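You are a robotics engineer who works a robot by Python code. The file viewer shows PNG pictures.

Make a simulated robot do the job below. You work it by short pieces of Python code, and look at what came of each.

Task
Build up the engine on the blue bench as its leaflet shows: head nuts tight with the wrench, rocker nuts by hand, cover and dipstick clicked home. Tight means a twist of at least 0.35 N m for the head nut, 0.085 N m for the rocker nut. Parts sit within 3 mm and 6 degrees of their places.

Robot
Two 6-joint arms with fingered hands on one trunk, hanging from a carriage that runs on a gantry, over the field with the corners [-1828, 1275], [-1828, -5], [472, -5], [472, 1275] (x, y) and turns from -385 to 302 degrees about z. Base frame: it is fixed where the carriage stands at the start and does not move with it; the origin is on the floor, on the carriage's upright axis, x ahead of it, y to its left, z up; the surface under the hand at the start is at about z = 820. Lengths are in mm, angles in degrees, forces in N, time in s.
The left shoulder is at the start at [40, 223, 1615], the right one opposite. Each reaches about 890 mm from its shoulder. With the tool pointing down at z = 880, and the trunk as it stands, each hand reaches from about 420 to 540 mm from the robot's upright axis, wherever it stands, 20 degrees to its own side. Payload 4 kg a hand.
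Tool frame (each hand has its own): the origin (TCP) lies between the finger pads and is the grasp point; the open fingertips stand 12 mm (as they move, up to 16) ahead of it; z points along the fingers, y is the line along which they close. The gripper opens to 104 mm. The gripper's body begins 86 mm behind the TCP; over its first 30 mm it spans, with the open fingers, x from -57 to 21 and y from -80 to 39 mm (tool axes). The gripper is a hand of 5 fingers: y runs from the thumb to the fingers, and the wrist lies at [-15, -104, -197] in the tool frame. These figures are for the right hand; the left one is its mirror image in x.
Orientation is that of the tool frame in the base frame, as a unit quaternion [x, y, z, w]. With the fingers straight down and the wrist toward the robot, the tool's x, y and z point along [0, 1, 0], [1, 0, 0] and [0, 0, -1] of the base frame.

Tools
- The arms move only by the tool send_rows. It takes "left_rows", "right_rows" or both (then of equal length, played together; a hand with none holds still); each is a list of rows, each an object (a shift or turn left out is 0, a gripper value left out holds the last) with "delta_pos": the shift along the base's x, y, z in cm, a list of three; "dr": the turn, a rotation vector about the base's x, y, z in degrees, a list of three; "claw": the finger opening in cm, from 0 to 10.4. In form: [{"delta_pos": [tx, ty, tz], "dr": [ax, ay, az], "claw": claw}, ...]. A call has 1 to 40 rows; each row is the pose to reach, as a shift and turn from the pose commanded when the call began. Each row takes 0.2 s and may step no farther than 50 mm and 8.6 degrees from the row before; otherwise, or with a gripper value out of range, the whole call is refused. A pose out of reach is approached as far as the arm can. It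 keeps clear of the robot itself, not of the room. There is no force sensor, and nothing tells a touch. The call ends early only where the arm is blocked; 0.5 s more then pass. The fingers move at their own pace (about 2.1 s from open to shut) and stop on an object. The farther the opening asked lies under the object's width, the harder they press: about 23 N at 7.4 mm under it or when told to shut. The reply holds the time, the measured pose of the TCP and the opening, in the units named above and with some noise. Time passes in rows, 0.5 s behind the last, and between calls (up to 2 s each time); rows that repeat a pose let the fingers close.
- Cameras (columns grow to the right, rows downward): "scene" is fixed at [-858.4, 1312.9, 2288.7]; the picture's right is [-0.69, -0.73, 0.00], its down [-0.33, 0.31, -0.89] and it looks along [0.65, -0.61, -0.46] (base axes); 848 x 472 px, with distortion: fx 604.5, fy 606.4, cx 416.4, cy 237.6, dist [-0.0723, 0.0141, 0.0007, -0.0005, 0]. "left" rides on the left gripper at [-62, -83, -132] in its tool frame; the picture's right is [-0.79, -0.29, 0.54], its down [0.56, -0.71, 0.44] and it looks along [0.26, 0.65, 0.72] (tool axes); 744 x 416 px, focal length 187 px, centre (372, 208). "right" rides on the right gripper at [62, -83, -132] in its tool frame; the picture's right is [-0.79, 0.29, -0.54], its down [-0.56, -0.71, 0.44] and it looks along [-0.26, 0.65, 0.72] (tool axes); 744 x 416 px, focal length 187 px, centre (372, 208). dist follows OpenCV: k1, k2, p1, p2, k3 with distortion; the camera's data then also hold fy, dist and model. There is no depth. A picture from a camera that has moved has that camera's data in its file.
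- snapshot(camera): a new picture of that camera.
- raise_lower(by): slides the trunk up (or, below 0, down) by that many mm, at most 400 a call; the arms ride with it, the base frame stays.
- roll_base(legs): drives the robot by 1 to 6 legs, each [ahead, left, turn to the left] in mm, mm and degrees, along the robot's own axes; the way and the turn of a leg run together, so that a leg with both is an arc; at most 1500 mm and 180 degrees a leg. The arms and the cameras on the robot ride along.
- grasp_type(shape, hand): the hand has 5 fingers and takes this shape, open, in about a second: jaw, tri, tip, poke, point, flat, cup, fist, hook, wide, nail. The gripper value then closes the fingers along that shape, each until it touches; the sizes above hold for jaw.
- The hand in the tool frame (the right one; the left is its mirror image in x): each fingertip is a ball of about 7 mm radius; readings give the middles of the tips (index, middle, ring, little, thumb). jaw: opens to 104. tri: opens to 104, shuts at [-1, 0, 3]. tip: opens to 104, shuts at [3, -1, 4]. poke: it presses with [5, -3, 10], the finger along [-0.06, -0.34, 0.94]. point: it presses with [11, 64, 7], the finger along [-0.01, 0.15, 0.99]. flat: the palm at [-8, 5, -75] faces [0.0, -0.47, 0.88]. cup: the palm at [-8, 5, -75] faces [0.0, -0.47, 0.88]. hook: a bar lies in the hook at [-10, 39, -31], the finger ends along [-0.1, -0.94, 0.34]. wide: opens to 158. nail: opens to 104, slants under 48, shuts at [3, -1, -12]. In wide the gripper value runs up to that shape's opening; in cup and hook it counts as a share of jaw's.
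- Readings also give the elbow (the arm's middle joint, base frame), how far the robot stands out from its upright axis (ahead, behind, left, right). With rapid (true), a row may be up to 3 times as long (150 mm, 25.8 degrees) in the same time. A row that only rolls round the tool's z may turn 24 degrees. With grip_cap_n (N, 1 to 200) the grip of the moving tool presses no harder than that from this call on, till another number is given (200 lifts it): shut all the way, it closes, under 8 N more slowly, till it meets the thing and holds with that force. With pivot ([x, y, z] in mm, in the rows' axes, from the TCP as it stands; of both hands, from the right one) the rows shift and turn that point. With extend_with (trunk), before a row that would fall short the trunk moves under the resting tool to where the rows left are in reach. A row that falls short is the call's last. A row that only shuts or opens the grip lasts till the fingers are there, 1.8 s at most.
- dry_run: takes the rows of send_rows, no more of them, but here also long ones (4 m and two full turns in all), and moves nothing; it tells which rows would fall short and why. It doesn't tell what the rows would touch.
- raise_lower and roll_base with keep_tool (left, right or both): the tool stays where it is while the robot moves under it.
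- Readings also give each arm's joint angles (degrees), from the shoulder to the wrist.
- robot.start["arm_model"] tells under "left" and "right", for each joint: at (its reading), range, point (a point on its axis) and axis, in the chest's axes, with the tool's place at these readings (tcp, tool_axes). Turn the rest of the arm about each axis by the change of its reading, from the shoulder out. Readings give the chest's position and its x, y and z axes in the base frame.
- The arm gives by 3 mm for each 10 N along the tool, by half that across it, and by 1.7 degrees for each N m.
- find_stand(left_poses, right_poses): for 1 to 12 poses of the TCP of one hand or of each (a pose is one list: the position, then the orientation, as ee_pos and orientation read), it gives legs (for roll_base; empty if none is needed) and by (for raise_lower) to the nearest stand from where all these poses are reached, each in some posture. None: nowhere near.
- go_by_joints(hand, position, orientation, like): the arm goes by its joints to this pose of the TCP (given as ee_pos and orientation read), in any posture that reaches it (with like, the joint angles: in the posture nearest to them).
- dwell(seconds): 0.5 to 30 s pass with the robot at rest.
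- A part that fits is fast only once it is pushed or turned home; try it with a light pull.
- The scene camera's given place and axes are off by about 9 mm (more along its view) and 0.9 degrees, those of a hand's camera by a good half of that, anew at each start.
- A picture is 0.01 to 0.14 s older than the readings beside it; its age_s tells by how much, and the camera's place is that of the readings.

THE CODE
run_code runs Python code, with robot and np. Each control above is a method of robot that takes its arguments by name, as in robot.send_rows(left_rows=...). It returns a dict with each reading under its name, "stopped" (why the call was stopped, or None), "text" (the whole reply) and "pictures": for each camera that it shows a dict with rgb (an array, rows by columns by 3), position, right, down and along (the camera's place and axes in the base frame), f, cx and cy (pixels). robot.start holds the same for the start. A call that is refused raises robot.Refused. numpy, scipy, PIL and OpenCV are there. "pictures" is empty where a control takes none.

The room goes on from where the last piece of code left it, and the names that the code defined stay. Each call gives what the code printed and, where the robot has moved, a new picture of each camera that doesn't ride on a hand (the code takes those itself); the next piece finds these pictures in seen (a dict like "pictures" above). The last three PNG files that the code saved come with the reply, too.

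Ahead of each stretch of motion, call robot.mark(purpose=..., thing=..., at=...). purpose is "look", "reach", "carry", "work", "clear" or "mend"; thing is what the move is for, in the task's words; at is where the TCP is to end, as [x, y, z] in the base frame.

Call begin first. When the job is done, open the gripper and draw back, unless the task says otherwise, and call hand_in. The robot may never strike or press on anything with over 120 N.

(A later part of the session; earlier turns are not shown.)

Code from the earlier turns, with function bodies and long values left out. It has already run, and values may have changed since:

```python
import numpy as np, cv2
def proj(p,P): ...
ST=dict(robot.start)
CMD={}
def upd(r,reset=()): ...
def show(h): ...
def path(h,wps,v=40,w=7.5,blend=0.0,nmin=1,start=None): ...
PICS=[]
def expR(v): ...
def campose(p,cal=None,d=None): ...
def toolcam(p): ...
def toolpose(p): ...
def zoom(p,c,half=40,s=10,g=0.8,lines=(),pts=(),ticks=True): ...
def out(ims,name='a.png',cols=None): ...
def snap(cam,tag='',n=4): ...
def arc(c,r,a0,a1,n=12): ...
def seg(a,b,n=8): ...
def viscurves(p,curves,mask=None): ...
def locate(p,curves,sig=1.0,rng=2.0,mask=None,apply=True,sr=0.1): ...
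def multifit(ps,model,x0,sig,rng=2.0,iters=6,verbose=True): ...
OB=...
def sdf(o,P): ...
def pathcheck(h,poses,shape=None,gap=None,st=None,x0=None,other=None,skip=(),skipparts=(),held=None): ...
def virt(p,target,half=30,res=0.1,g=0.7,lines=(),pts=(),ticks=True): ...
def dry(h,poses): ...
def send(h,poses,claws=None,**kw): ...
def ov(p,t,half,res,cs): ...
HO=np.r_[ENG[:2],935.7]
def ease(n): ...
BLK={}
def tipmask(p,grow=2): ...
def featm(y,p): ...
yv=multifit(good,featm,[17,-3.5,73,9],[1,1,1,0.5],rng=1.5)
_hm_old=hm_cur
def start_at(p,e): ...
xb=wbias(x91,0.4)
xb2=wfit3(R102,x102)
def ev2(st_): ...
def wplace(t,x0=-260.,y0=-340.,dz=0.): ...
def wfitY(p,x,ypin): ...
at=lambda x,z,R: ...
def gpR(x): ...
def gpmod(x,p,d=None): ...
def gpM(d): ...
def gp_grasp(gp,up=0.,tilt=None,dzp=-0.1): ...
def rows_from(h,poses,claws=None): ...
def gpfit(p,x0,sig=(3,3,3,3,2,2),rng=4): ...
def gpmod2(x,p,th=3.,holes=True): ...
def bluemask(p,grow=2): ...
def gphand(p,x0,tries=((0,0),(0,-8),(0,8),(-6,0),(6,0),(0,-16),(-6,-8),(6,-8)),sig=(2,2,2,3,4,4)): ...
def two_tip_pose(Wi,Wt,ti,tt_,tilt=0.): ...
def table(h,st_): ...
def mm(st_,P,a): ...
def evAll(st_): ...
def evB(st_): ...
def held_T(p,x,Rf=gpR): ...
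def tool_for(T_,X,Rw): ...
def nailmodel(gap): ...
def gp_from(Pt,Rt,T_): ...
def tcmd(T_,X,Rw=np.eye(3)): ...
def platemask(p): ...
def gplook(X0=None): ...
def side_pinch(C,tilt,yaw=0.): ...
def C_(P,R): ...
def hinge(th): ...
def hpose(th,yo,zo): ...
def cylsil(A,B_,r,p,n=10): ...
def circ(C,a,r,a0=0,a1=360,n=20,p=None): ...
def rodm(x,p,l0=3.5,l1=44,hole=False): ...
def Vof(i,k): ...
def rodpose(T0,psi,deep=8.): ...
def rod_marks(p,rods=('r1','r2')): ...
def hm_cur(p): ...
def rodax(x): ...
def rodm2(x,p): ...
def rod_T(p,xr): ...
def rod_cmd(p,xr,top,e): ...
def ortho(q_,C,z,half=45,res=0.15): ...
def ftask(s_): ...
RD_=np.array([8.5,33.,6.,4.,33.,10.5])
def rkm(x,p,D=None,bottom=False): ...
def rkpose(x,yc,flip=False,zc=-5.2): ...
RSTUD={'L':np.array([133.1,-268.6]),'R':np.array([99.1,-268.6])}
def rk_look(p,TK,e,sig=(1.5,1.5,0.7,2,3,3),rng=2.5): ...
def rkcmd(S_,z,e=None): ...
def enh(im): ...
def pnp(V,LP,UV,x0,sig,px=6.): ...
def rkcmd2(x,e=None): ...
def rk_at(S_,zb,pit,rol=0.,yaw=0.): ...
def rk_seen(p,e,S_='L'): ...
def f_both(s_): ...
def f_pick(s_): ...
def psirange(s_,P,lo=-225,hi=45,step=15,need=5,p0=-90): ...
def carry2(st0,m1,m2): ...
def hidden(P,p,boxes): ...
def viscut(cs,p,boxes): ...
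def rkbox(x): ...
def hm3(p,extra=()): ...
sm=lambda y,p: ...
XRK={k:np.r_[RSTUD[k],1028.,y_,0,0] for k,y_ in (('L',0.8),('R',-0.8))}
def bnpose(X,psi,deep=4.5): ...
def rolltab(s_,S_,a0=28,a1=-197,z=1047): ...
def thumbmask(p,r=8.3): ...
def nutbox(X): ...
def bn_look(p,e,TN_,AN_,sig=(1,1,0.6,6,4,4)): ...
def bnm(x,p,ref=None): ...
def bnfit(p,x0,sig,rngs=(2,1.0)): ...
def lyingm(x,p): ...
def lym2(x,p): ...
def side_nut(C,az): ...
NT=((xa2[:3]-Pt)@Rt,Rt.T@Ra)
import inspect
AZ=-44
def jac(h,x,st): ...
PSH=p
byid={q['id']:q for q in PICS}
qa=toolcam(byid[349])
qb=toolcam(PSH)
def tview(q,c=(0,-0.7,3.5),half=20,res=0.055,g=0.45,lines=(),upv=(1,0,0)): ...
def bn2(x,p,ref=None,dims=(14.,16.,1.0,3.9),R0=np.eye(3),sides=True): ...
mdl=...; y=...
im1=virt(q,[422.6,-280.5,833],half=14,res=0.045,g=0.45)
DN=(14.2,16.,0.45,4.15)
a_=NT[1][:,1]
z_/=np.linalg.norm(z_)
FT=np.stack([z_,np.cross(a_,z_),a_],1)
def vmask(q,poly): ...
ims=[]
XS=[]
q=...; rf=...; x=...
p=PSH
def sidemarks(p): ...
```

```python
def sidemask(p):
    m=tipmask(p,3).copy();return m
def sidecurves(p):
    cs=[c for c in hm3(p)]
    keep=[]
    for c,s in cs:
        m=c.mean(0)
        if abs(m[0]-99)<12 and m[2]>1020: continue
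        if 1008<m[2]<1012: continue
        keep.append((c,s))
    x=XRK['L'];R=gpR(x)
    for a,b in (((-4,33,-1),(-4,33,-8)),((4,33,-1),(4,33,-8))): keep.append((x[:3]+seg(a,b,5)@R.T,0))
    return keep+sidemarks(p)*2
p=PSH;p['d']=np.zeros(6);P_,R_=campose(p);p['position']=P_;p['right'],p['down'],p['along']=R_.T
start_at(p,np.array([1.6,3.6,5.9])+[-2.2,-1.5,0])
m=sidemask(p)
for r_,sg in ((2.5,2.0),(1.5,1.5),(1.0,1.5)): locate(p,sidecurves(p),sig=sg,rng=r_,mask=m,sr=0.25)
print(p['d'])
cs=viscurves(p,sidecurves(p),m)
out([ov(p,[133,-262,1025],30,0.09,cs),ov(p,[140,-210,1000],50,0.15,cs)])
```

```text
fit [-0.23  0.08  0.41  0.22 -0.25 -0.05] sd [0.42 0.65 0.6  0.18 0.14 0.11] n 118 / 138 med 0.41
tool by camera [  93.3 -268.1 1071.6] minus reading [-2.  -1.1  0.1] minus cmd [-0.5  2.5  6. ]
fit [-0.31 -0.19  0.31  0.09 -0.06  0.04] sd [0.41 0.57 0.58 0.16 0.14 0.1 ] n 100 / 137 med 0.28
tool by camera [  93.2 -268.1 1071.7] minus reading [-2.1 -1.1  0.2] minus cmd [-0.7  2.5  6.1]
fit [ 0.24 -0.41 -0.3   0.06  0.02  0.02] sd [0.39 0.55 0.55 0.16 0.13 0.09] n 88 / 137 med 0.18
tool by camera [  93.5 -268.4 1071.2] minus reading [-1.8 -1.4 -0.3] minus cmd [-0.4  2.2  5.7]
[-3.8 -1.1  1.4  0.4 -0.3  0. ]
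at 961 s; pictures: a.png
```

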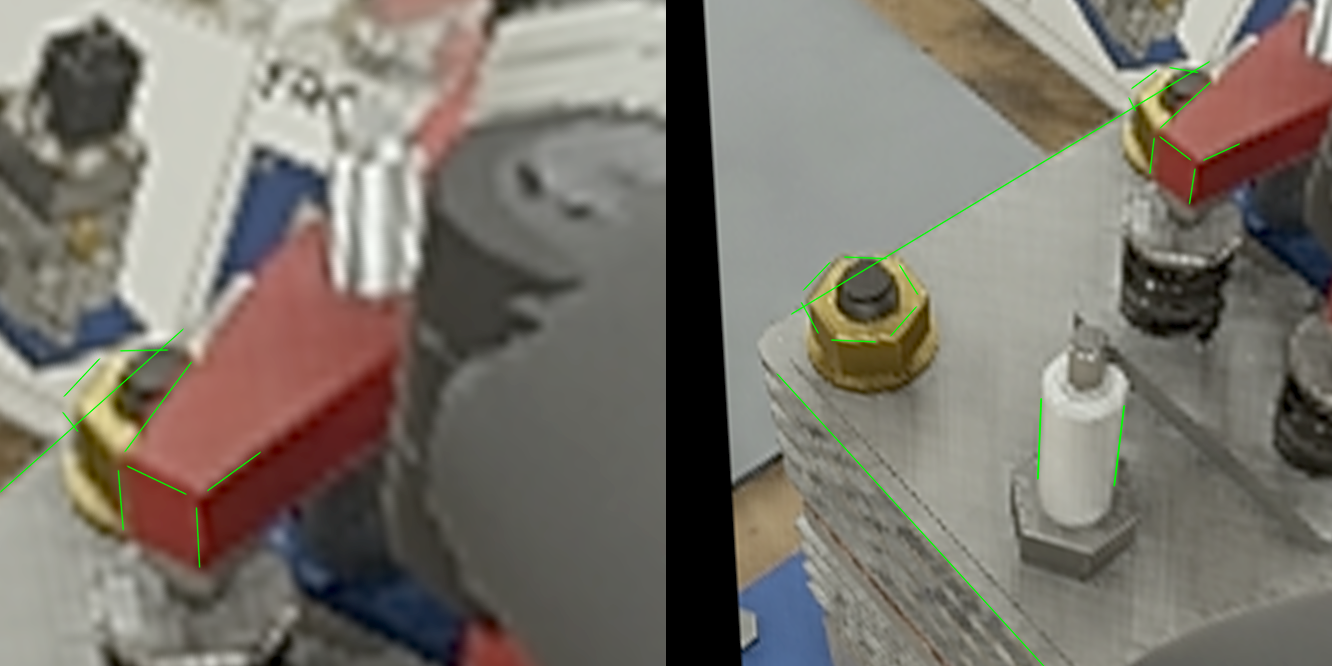

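```python
def sidemarks(p):
    cs=cylsil(np.r_[RSTUD['L'],1029.5],np.r_[RSTUD['L'],1038],3.9,p,8)
    cs+=cylsil(HO+[0,33,58],HO+[0,33,78],5.5,p,10)
    def front(C,r,w=70,n=10):
        c=p['position']-C;a=np.degrees(np.arctan2(c[1],c[0]));return (arc(C,r,a-w,a+w,n),0)
    cs.append(front(np.r_[RSTUD['L'],1028],4.2))
    for s in (1,-1): cs.append(front(HO+[s*16.9,-3,74.3],9.,100,16))
    cs+=[(seg(HO+[-26,8.5,50],HO+[26,8.5,50],16),0),(seg(HO+[-26,8.5,44],HO+[26,8.5,44],16),0)]
    return cs
q=byid[349]
for r_,sg in ((2.0,1.5),(1.2,1.0)): locate(q,hm3(q)+sidemarks(q),sig=sg,rng=r_,mask=tipmask(q),sr=0.15)
cs=hm3(q)+sidemarks(q)
out([ov(q,[125,-230,1000],70,0.14,cs)],'b.png')
im=zoom(p,(420,315),half=80,s=6,lines=[c for c,_ in sidecurves(p)]);out([im])
```

```text
fit [ 0.23  0.22  0.17  0.16 -0.2  -0.41] sd [0.32 0.39 0.25 0.09 0.08 0.06] n 379 / 425 med 0.29
tool by camera [  99.3 -281.9 1070.3] minus reading [-0.2  1.  -0.5] minus cmd [2.3 4.1 4.6]
fit [ 0.03  0.03 -0.27  0.03 -0.05 -0.14] sd [0.3  0.37 0.23 0.09 0.08 0.06] n 337 / 425 med 0.2
tool by camera [  99.2 -281.9 1070.1] minus reading [-0.3  1.  -0.7] minus cmd [2.2 4.  4.4]
at 961 s; pictures: b.png, a.png
```

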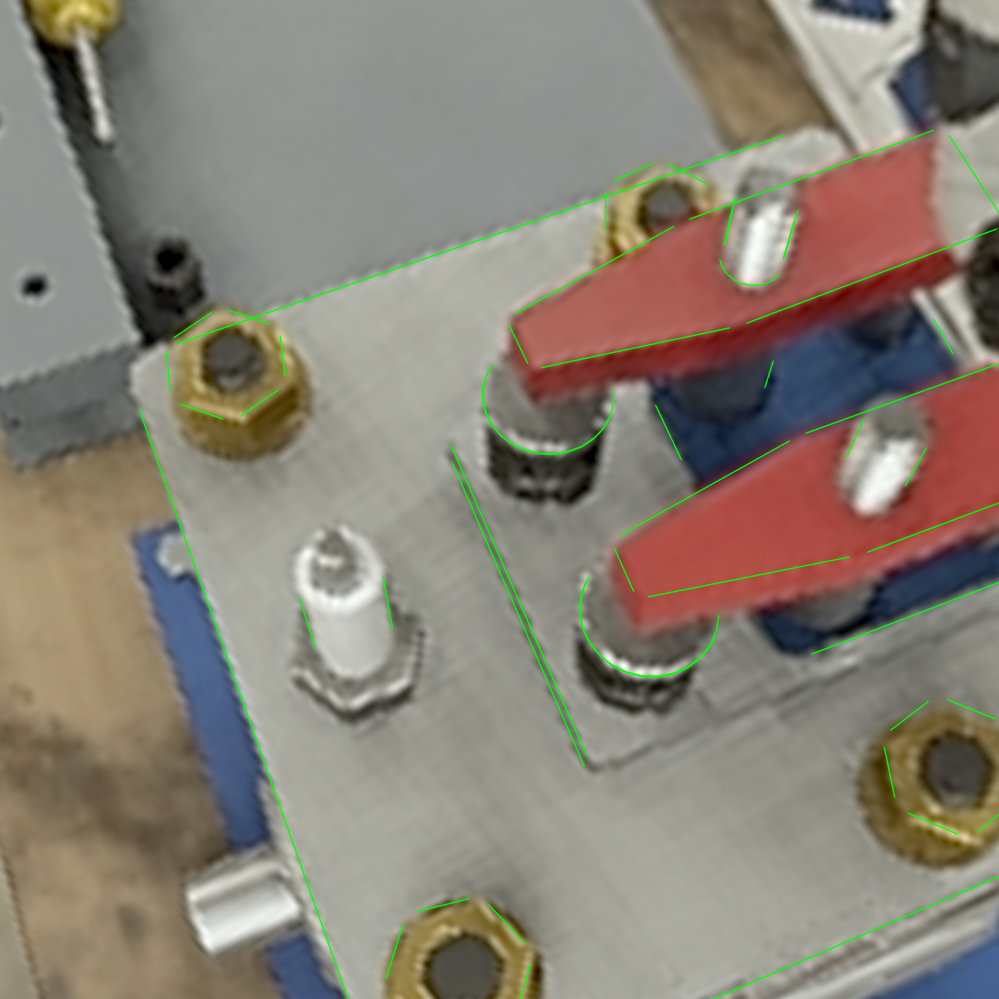

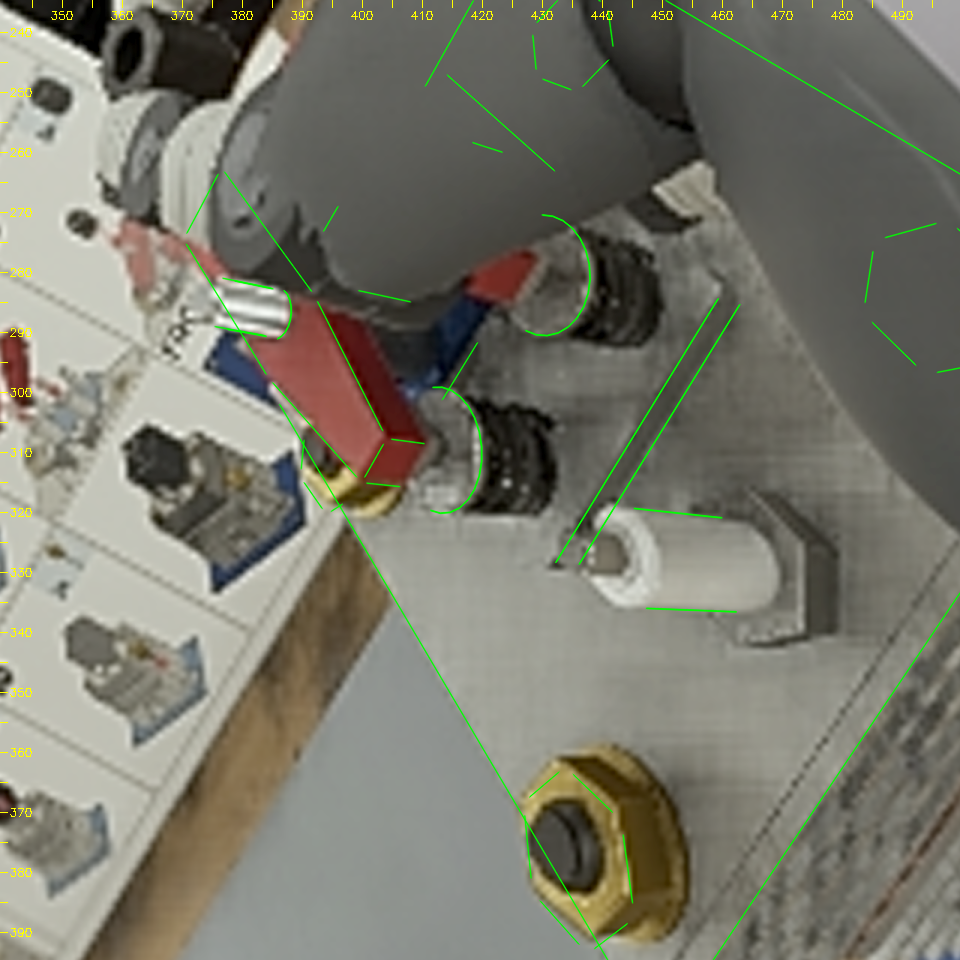

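```python
MS=np.ones((416,744),np.uint8)
cv2.fillPoly(MS,[np.array([(354,235),(354,268),(374,279),(390,282),(394,289),(411,292),(420,282),(432,275),(445,277),(461,272),(498,329),(545,358),(744,416),(744,150),(420,150)],np.int32)],0)
def loc_side(p,e=None,verbose=True):
    if e is not None:
        p['d']=np.r_[0,0,0,0.35,-0.28,0];P_,R_=campose(p);p['position']=P_;p['right'],p['down'],p['along']=R_.T
        start_at(p,np.array(e,float))
    import io,contextlib
    with contextlib.redirect_stdout(io.StringIO()):
        for r_,sg in ((2.2,1.5),(1.3,1.5)): locate(p,sidecurves(p),sig=sg,rng=r_,mask=MS,sr=0.12)
    return locate(p,sidecurves(p),sig=1.5,rng=1.0,mask=MS,sr=0.1)
Pt,Rt=loc_side(p,[-0.4,2.2,5.7]);print(p['d'])
# nut in tool: picture b's bearing, picture a's depth
ca=qa['position'];ray=XS[1][:3]-ca;ray/=np.linalg.norm(ray);dep=np.linalg.norm(XS[0][:3]-ca)
CT=ca+ray*(dep-0.3);AT=(FT@expR([-1.1,-1.1,0]))[:,2];print(CT,AT)
Cw=Pt+Rt@CT;Aw=Rt@AT;print('centre',Cw,'axis',np.degrees(Aw[:2]),'bottom',Cw-8*Aw,'ray',Rt@ray)
cs=viscurves(p,sidecurves(p),MS)
out([ov(p,[125,-255,1020],35,0.1,cs),ov(p,[140,-210,1000],52.5,0.15,cs)])
```

```text
fit [ 0.01 -0.15 -0.11  0.03 -0.02  0.01] sd [0.25 0.3  0.28 0.08 0.07 0.06] n 246 / 326 med 0.2
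tool by camera [  93.9 -269.1 1069.9] minus reading [-1.4 -2.1 -1.6] minus cmd [0.1 1.5 4.3]
[-3.7 -2.3  0.6  0.6 -0.4  0.1]
[-0.5 -0.5  2.8] [ 0.9 -0.3 -0.1]
centre [  96.4 -270.6 1069.4] axis [0.  1.2] bottom [  96.4 -270.8 1061.4] ray [ 0.3 -0.8 -0.5]
at 961 s; pictures: a.png
```

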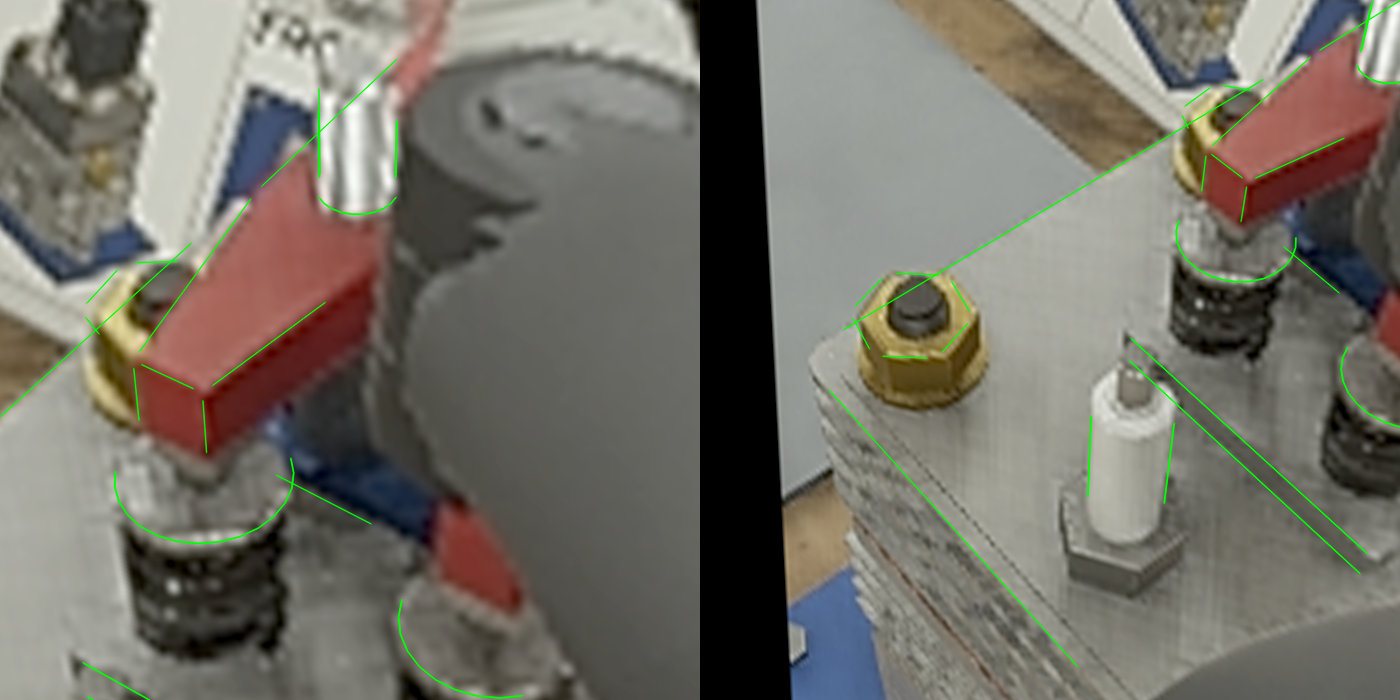

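```python
for _ in range(3): Pt,Rt=loc_side(p)
Cw=Pt+Rt@CT;Aw=Rt@AT;Bw=Cw-8*Aw
d=np.r_[RSTUD['R'],1048.9]-Bw;print(Bw,d)
P0,R0=CMD['right']
ps=path('right',[(P0+d,R0)],v=8,nmin=3);print(dry('right',ps),pathcheck('right',[(a+(Pt-P0),b) for a,b in ps],'tip',12)['clear'])
robot.mark(purpose='carry',thing='first rocker nut onto the right stud',at=[float(v) for v in Pt+d-[0,0,11]])
send('right',ps);upd(robot.dwell(seconds=0.5));show('right');print(ST['right_fingertips'])
E_S=Pt-P0
p=snap('right','side near');Pt,Rt=loc_side(p,E_S);Pt,Rt=loc_side(p);print(p['d'])
Cw=Pt+Rt@CT;Aw=Rt@AT;Bw=Cw-8*Aw;print('bottom',Bw,np.degrees(Aw[:2]))
stud=cylsil(np.r_[RSTUD['R'],1030],np.r_[RSTUD['R'],1041],3.9,p,8)+[(arc(np.r_[RSTUD['R'],1043.7],2.5,0,360,20),0)]
cs=viscurves(p,sidecurves(p),MS)
out([virt(p,Bw,half=20,res=0.06,g=0.6),ov(p,Bw,20,0.06,stud+bn2(np.r_[Cw,AZ+93,0,0],p,None,DN))])
out([ov(p,[125,-255,1020],35,0.1,cs),ov(p,[140,-210,1000],52.5,0.15,cs)],'b.png')
```

```text
fit [ 0.02 -0.14  0.01  0.03  0.    0.02] sd [0.25 0.3  0.28 0.08 0.07 0.06] n 249 / 328 med 0.2
tool by camera [  94.  -269.5 1069.7] minus reading [-1.3 -2.5 -1.8] minus cmd [0.2 1.1 4.2]
fit [-0.08 -0.17 -0.01  0.02  0.    0.05] sd [0.25 0.31 0.29 0.08 0.07 0.06] n 242 / 329 med 0.19
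tool by camera [  94.1 -269.8 1069.6] minus reading [-1.2 -2.8 -1.9] minus cmd [0.2 0.8 4. ]
fit [-0.19 -0.14  0.16  0.05 -0.01  0.05] sd [0.25 0.31 0.29 0.08 0.07 0.06] n 241 / 329 med 0.13
tool by camera [  94.1 -270.1 1069.7] minus reading [-1.2 -3.1 -1.8] minus cmd [0.2 0.5 4.1]
[  96.6 -271.7 1061.2] [  2.5   3.1 -12.3]
(True, 'every row is in reach') (11.0, 'rstudR', 'thumbtip', 2)
right t 962.0 P [  99.1 -263.9 1059. ] err [2.7 3.6 5.7] rerr [-0.5  0.5  0.1] psi -150.8 tilt 87.0 gap 12.7 q [-30.   49.6  90.2  90.4  22.7  65.9]
[[6.1, 9.8, 3.3], [-9.8, -3.9, -54.5], [-26.5, -5.6, -61.6], [-42.6, -8.5, -67.0], [-0.5, -11.6, 2.6]]
fit [ 0.09 -0.07 -0.16  0.   -0.01 -0.01] sd [0.25 0.29 0.28 0.08 0.07 0.06] n 201 / 279 med 0.17
tool by camera [  97.2 -266.6 1056.7] minus reading [-1.9 -2.7 -2.3] minus cmd [0.8 0.9 3.5]
fit [ 0.17 -0.12 -0.32 -0.01  0.01  0.01] sd [0.25 0.29 0.28 0.08 0.07 0.06] n 202 / 279 med 0.18
tool by camera [  97.2 -266.6 1056.7] minus reading [-1.9 -2.7 -2.3] minus cmd [0.8 0.9 3.5]
[-2.  -2.2  0.1  0.5 -0.4 -0.1]
bottom [  99.6 -268.4 1048.3] [0.2 1.2]
at 962 s; pictures: scene, a.png, b.png
```

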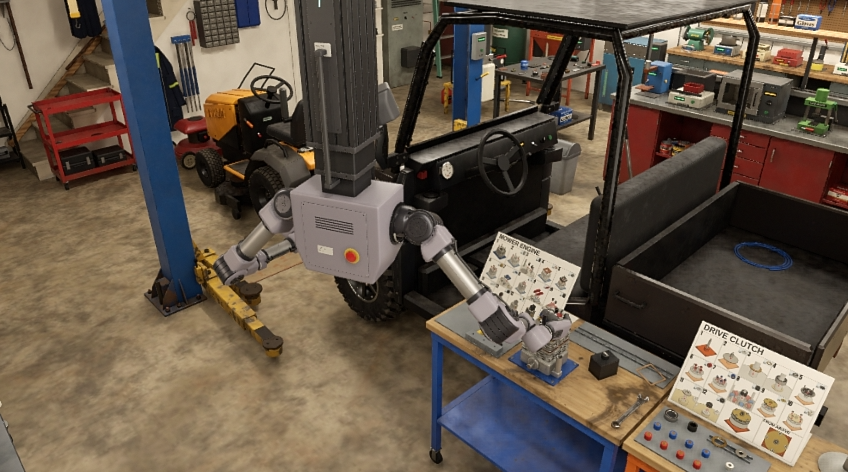

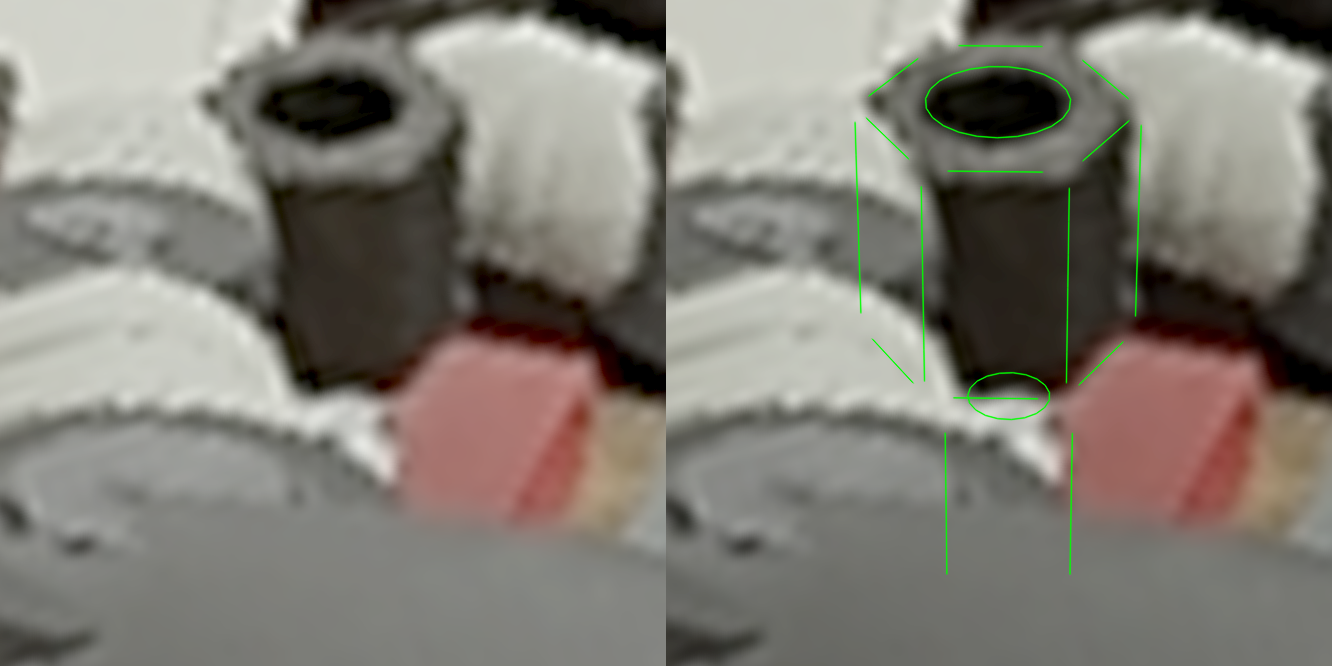

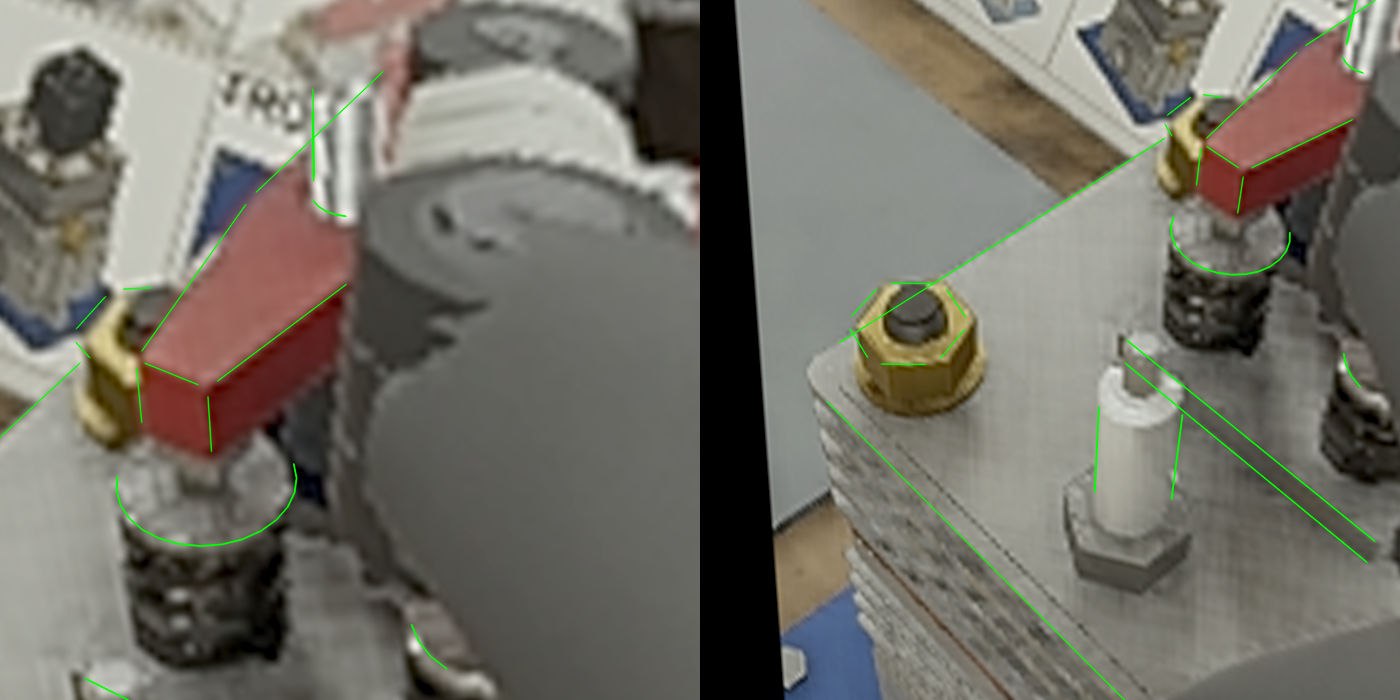

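```python
PN0=p;E_S=Pt-CMD['right'][0]
def side_step(d,tag,n=4):
    global p,E_S
    P0,R0=CMD['right']
    send('right',[(P0+np.array(d)*s,R0) for s in ease(n)]);upd(robot.dwell(seconds=0.5));show('right');print(ST['right_fingertips'])
    p=snap('right',tag);Pt,Rt=loc_side(p,E_S);print('free bottom would be',Pt+Rt@(CT-8*AT))
    q0=toolcam(PN0);q1=toolcam(p);L=[c for c,_ in bn2(np.r_[CT,93,-1.1,-1.1],q0,None,DN,FT)]
    out([tview(q0,lines=L,g=0.55),tview(q1,lines=L,g=0.55)])
side_step([-0.3,-0.1,-7.0],'side enter',5)
```

```text
right t 963.7 P [  98.  -265.7 1051. ] err [1.9 1.9 4.7] rerr [-0.5  0.5  0.1] psi -150.8 tilt 87.0 gap 11.8 q [-28.8  47.8  88.5  86.4  21.7  68.3]
[[6.1, 9.8, 3.3], [-9.8, -3.9, -54.5], [-26.5, -5.6, -61.6], [-42.6, -8.5, -67.0], [0.0, -14.2, 2.2]]
fit [ 0.4  -0.34 -0.5   0.03 -0.01 -0.05] sd [0.24 0.3  0.29 0.09 0.07 0.06] n 196 / 272 med 0.18
tool by camera [  96.9 -267.  1050.2] minus reading [-1.1 -1.3 -0.8] minus cmd [0.8 0.5 3.9]
free bottom would be [  99.3 -268.8 1041.7]
at 964 s; pictures: scene, a.png
```

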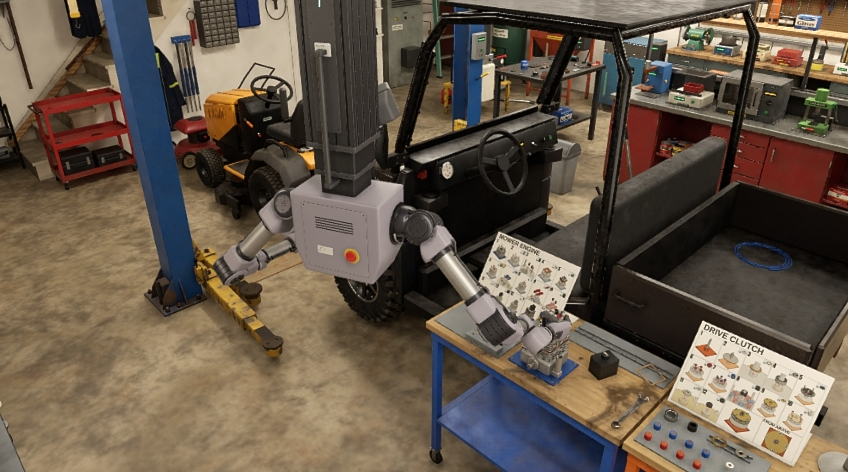

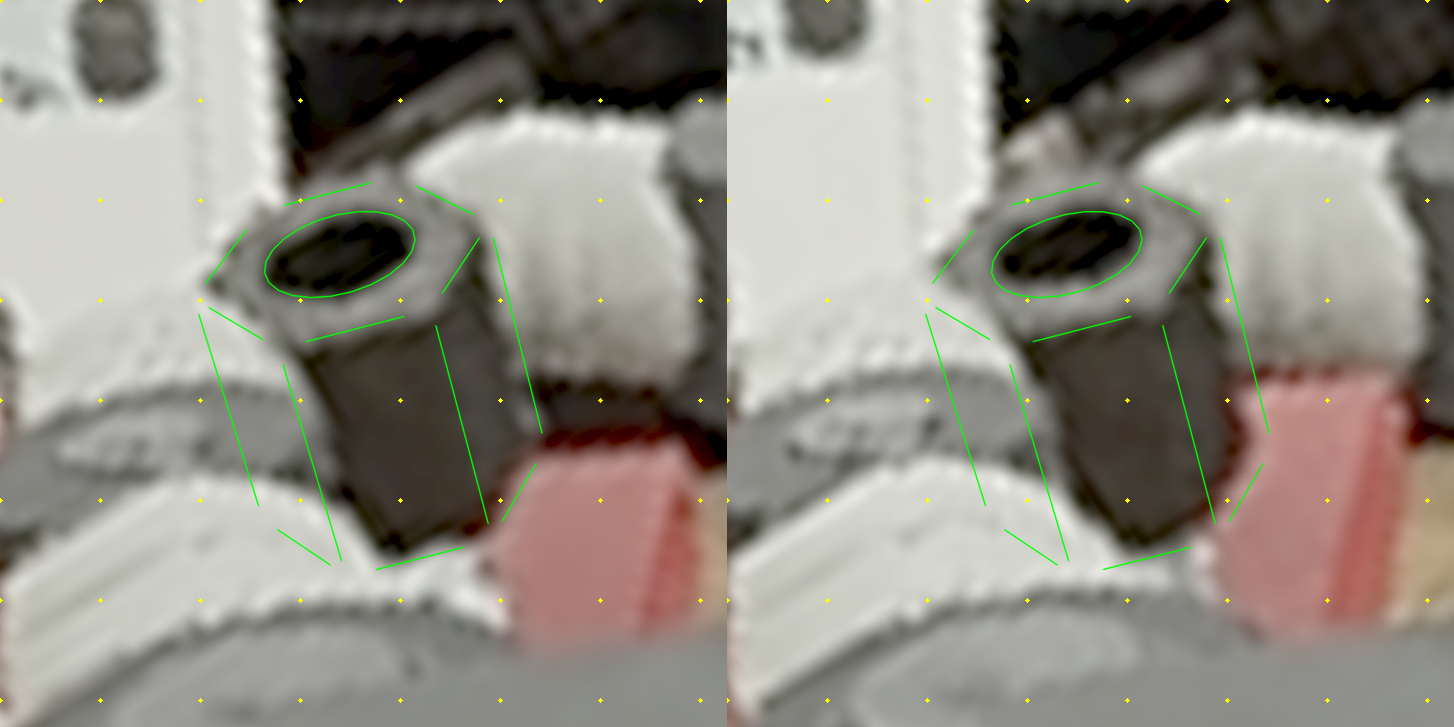

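```python
def nutfit_side(pp,x0=None):
    q=toolcam(pp);tview(q);q['mask']=vmask(q,[(0,280),(215,275),(305,340),(350,490),(390,560),(500,570),(500,727),(0,727)])
    x=np.r_[CT,93,-1.1,-1.1] if x0 is None else x0.copy()
    for r_ in (1.6,1.0,1.0):
        rf=x.copy();x=multifit([q],lambda y,p:bn2(y,p,rf,(13.8,15.6,0.8,4.0),FT),x,[0.5,0.5,0.3,6,4,4],rng=r_,verbose=False)
    Pt,Rt=toolpose(pp);A=Rt@(FT@expR([x[4],x[5],0]))[:,2];C=Pt+Rt@x[:3]
    print(np.round(x,2).tolist(),'world',C,'lean',np.degrees(A[:2]),'bottom',C-8*A);return x,q
xs=[nutfit_side(pp) for pp in (PSH,PN0,p)]
out([tview(q,lines=[c for c,_ in bn2(x,q,None,(13.8,15.6,0.8,4.0),FT)],half=14,res=0.045,g=0.5) for x,q in xs[1:]]+[tview(q,half=14,res=0.045,g=0.4) for x,q in xs[1:]],cols=2)
```

```text
[0.33, -0.74, 2.94, 95.66, -4.82, -6.59] world [  96.7 -271.8 1070. ] lean [-1.3  6.9] bottom [  96.9 -272.7 1062.1]
[0.13, -0.54, 2.75, 101.01, -5.08, -4.18] world [  99.5 -268.2 1056.9] lean [0.8 6.2] bottom [  99.4 -269.1 1048.9]
[0.42, -0.58, 2.94, 102.02, -2.36, -2.43] world [  99.3 -268.8 1050.6] lean [0.1 3. ] bottom [  99.3 -269.2 1042.6]
at 964 s; pictures: a.png
```

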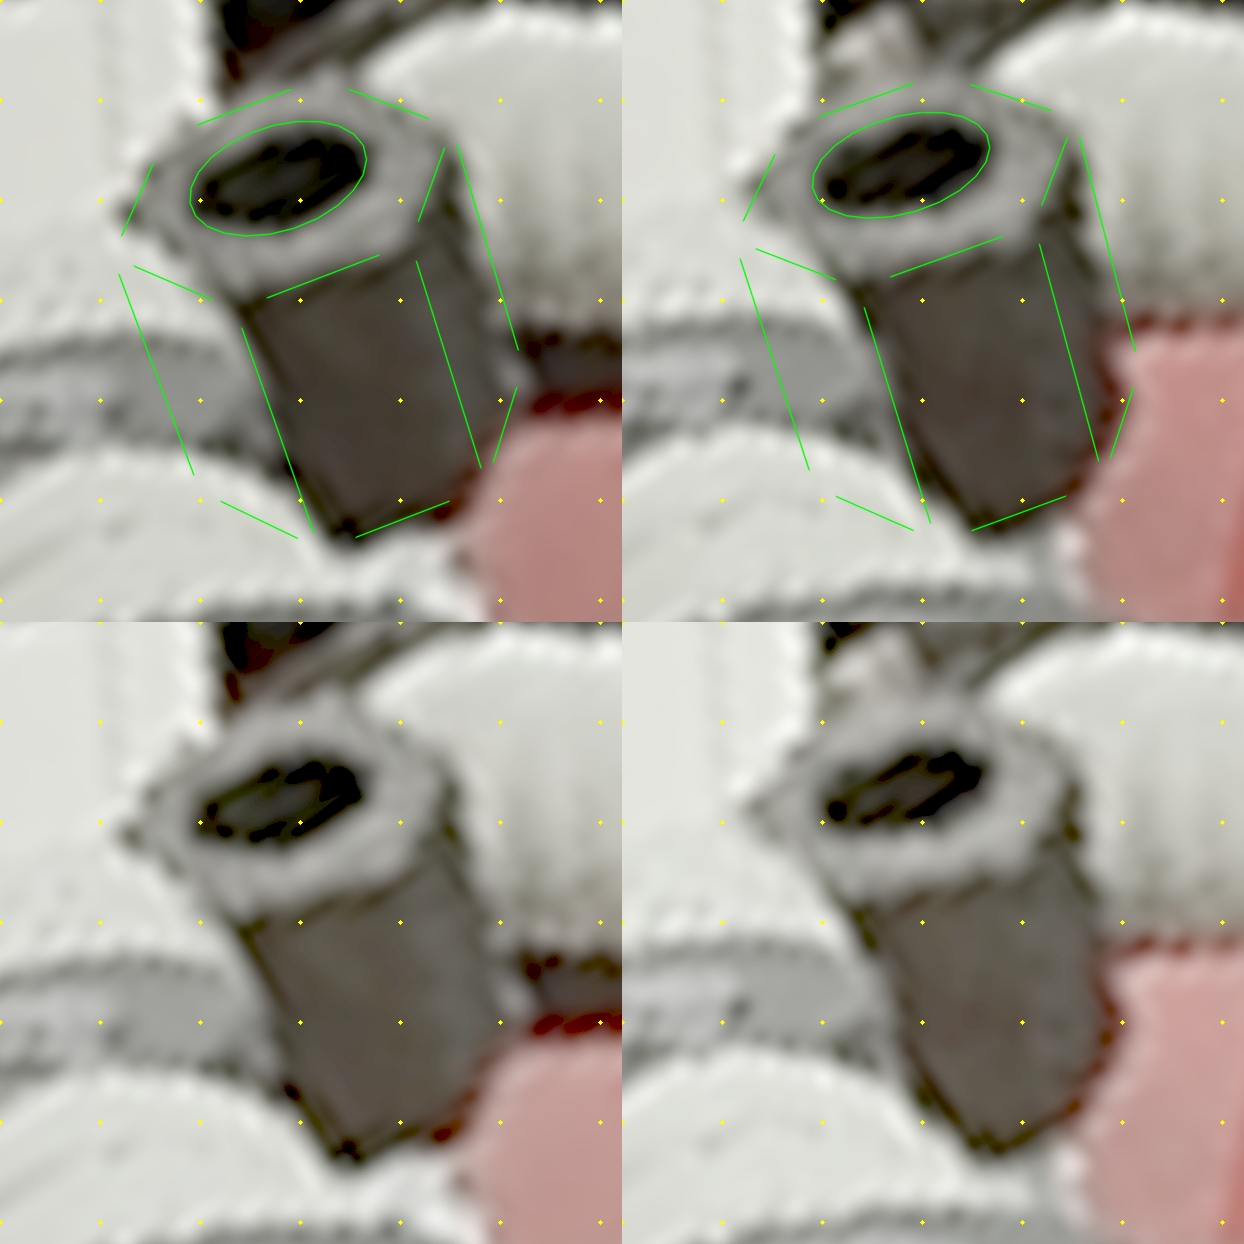

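```python
PN1=p
side_step([0,0,-2.0],'side enter 2',3)
xs=[nutfit_side(pp) for pp in (PN0,PN1,p)]
out([tview(q,half=14,res=0.06,g=0.5) for x,q in xs])
```

```text
right t 965.1 P [  98.  -264.4 1049.2] err [1.9 3.2 4.9] rerr [-0.5  0.5  0.1] psi -150.8 tilt 87.0 gap 7.7 q [-28.4  47.2  88.   85.2  21.5  69. ]
[[5.9, 9.3, 3.9], [-10.2, -3.9, -51.1], [-25.7, -6.4, -59.1], [-42.3, -8.6, -65.2], [-1.0, -10.7, 2.7]]
fit [ 0.09 -0.1  -0.09  0.    0.   -0.  ] sd [0.23 0.29 0.29 0.09 0.07 0.06] n 201 / 282 med 0.19
tool by camera [  96.8 -266.8 1048.4] minus reading [-1.2 -2.4 -0.8] minus cmd [0.7 0.8 4.1]
free bottom would be [  99.2 -268.5 1039.9]
[0.13, -0.54, 2.75, 101.01, -5.08, -4.18] world [  99.5 -268.2 1056.9] lean [0.8 6.2] bottom [  99.4 -269.1 1048.9]
[0.42, -0.58, 2.94, 102.02, -2.36, -2.43] world [  99.3 -268.8 1050.6] lean [0.1 3. ] bottom [  99.3 -269.2 1042.6]
[-0.12, 0.39, 2.52, 100.66, 0.62, -1.07] world [  98.3 -268.8 1048. ] lean [-1.  0.] bottom [  98.5 -268.8 1040. ]
at 965 s; pictures: scene, a.png
```

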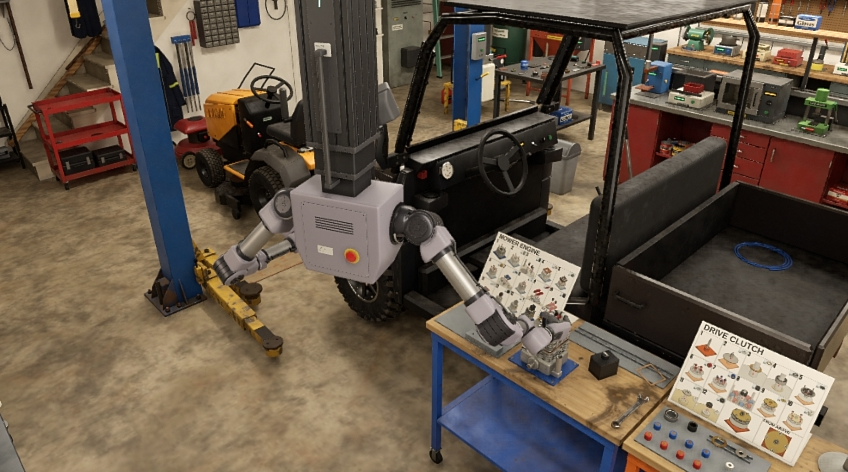

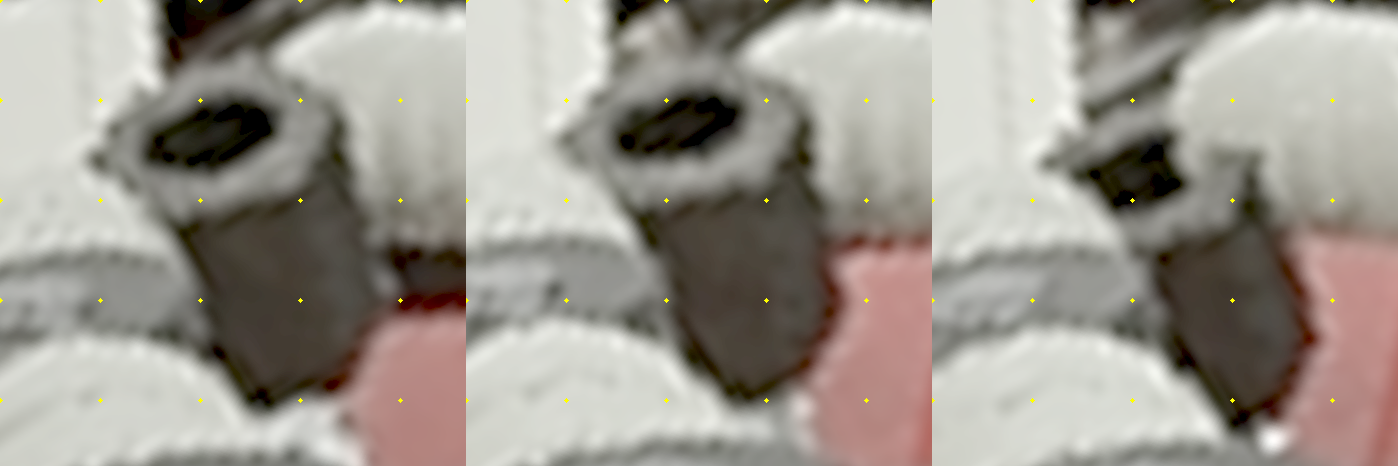

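```python
ims=[virt(p,np.r_[RSTUD['R'],1046],half=20,res=0.06,g=0.6),ov(p,np.r_[RSTUD['R'],1046],20,0.06,stud+bn2(np.r_[RSTUD['R'],1045.0,AZ+96,0,0],p,None,DN))]
out(ims)
```

```text
at 965 s; pictures: a.png
```

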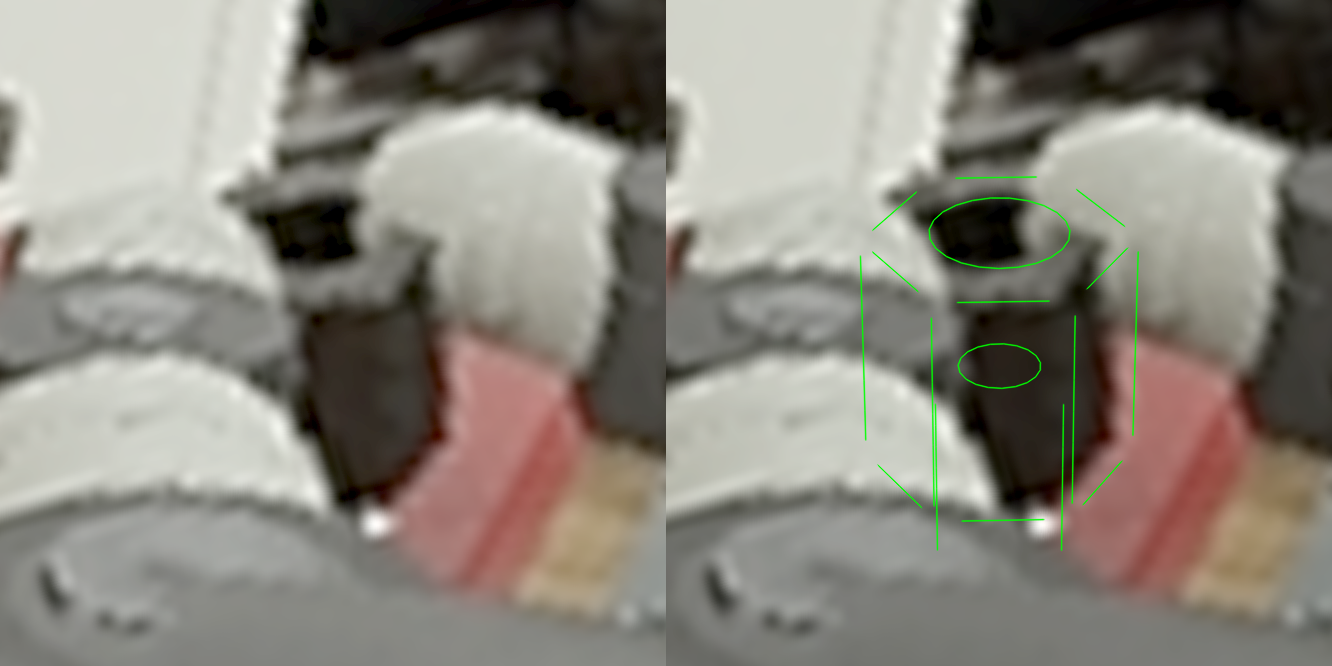

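```python
P0,R0=CMD['right']
robot.mark(purpose='clear',thing='first rocker nut: let go on the stud',at=[float(v) for v in P0+E_S])
send('right',[(P0,R0)]*2,[30,30]);show('right');print(ST['right_fingertips'])
p=snap('right','side released');Pt,Rt=loc_side(p,E_S)
ims=[virt(p,np.r_[RSTUD['R'],1042],half=20,res=0.06,g=0.6),ov(p,np.r_[RSTUD['R'],1042],20,0.06,stud+bn2(np.r_[RSTUD['R'],1042.0,AZ+96,0,0],p,None,DN))]
out(ims)
```

```text
right t 966.2 P [  97.9 -264.4 1049.2] err [1.8 3.2 4.9] rerr [-0.5  0.5  0.1] psi -150.8 tilt 87.0 gap 30.4 q [-28.4  47.2  88.   85.2  21.5  69. ]
[[6.7, 20.7, 4.7], [-9.2, -3.1, -47.0], [-25.7, -8.1, -55.1], [-41.5, -10.0, -61.9], [0.6, -22.3, 2.6]]
fit [ 0.31 -0.45 -0.24  0.07  0.02 -0.01] sd [0.27 0.31 0.34 0.09 0.08 0.06] n 185 / 304 med 0.2
tool by camera [  93.1 -263.6 1053.1] minus reading [-4.8  0.8  3.9] minus cmd [-3.   3.9  8.9]
at 966 s; pictures: scene, a.png
```

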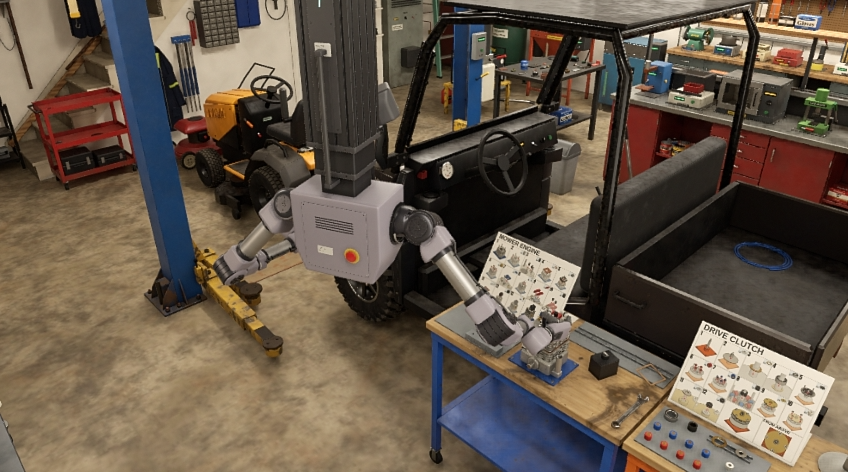

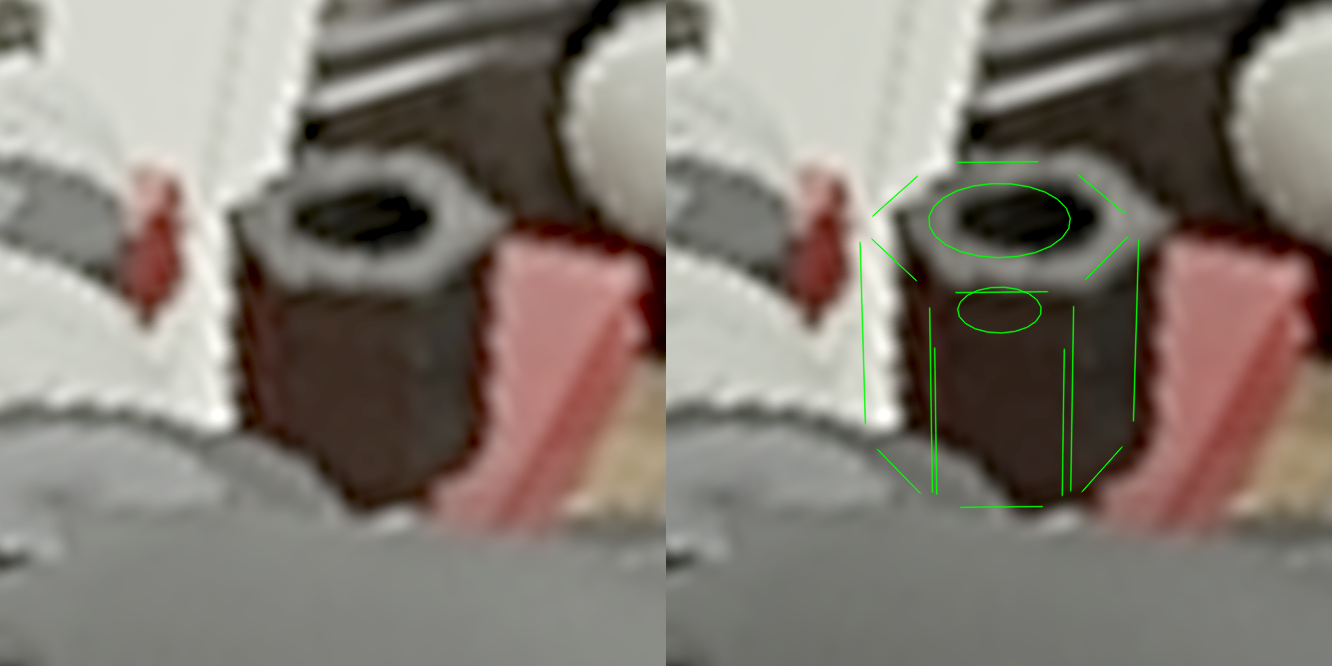

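```python
p['d']=PICS[p['id']-1]['d'].copy();P_,R_=campose(p);p['position']=P_;p['right'],p['down'],p['along']=R_.T
print(toolpose(p)[0])
def nutfit(p,x0,sig,rngs=(2,1.2,1.0),dims=DN):
    x=np.array(x0,float)
    for i,r_ in enumerate(rngs):
        rf=x.copy();x=multifit([p],lambda y,p:bn2(y,p,rf,dims),x,list(sig),rng=r_,verbose=i==len(rngs)-1)
    return x
x=nutfit(p,np.r_[RSTUD['R'],1042.,AZ+92,0,0],[0.3,0.3,1.5,8,1,1])
out([ov(p,np.r_[RSTUD['R'],1042],20,0.06,bn2(x,p,None,DN))]);XN_R=x
```

```text
[  96.8 -266.8 1048.4]
fit [  99.65 -268.78 1040.04   49.26   -0.18    1.13] sd [0.13 0.27 0.2  1.51 0.64 0.57] med [0.19]
at 966 s; pictures: a.png
```

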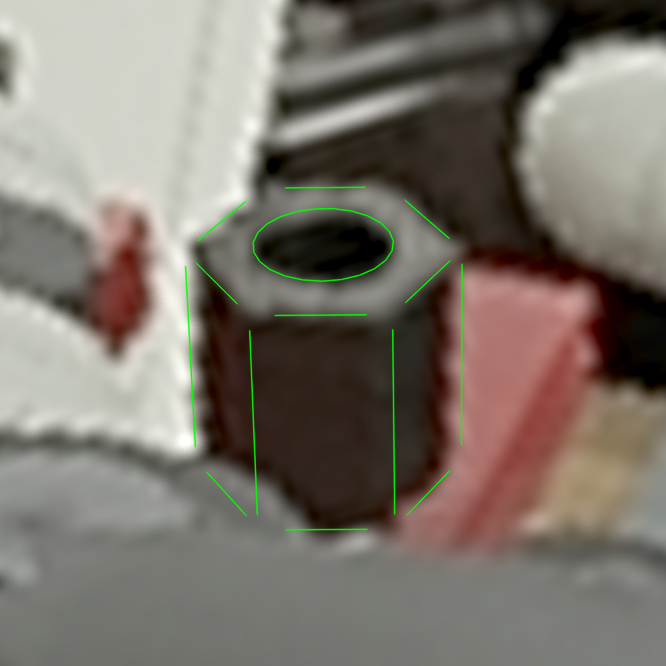

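```python
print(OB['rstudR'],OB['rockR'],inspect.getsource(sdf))
OB['bnR']=('cyl',(*RSTUD['R'],),8.2,1028,1048) if False else None
del OB['bnR']
```

```text
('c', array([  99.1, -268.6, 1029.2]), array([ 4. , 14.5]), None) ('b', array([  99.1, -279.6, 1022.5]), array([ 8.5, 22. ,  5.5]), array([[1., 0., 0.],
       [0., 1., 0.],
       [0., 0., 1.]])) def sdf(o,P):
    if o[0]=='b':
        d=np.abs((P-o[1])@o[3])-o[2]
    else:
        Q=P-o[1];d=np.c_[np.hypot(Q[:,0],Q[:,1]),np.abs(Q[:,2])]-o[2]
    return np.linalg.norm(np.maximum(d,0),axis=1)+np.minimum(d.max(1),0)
at 966 s; pictures: none, as the robot has not moved
```

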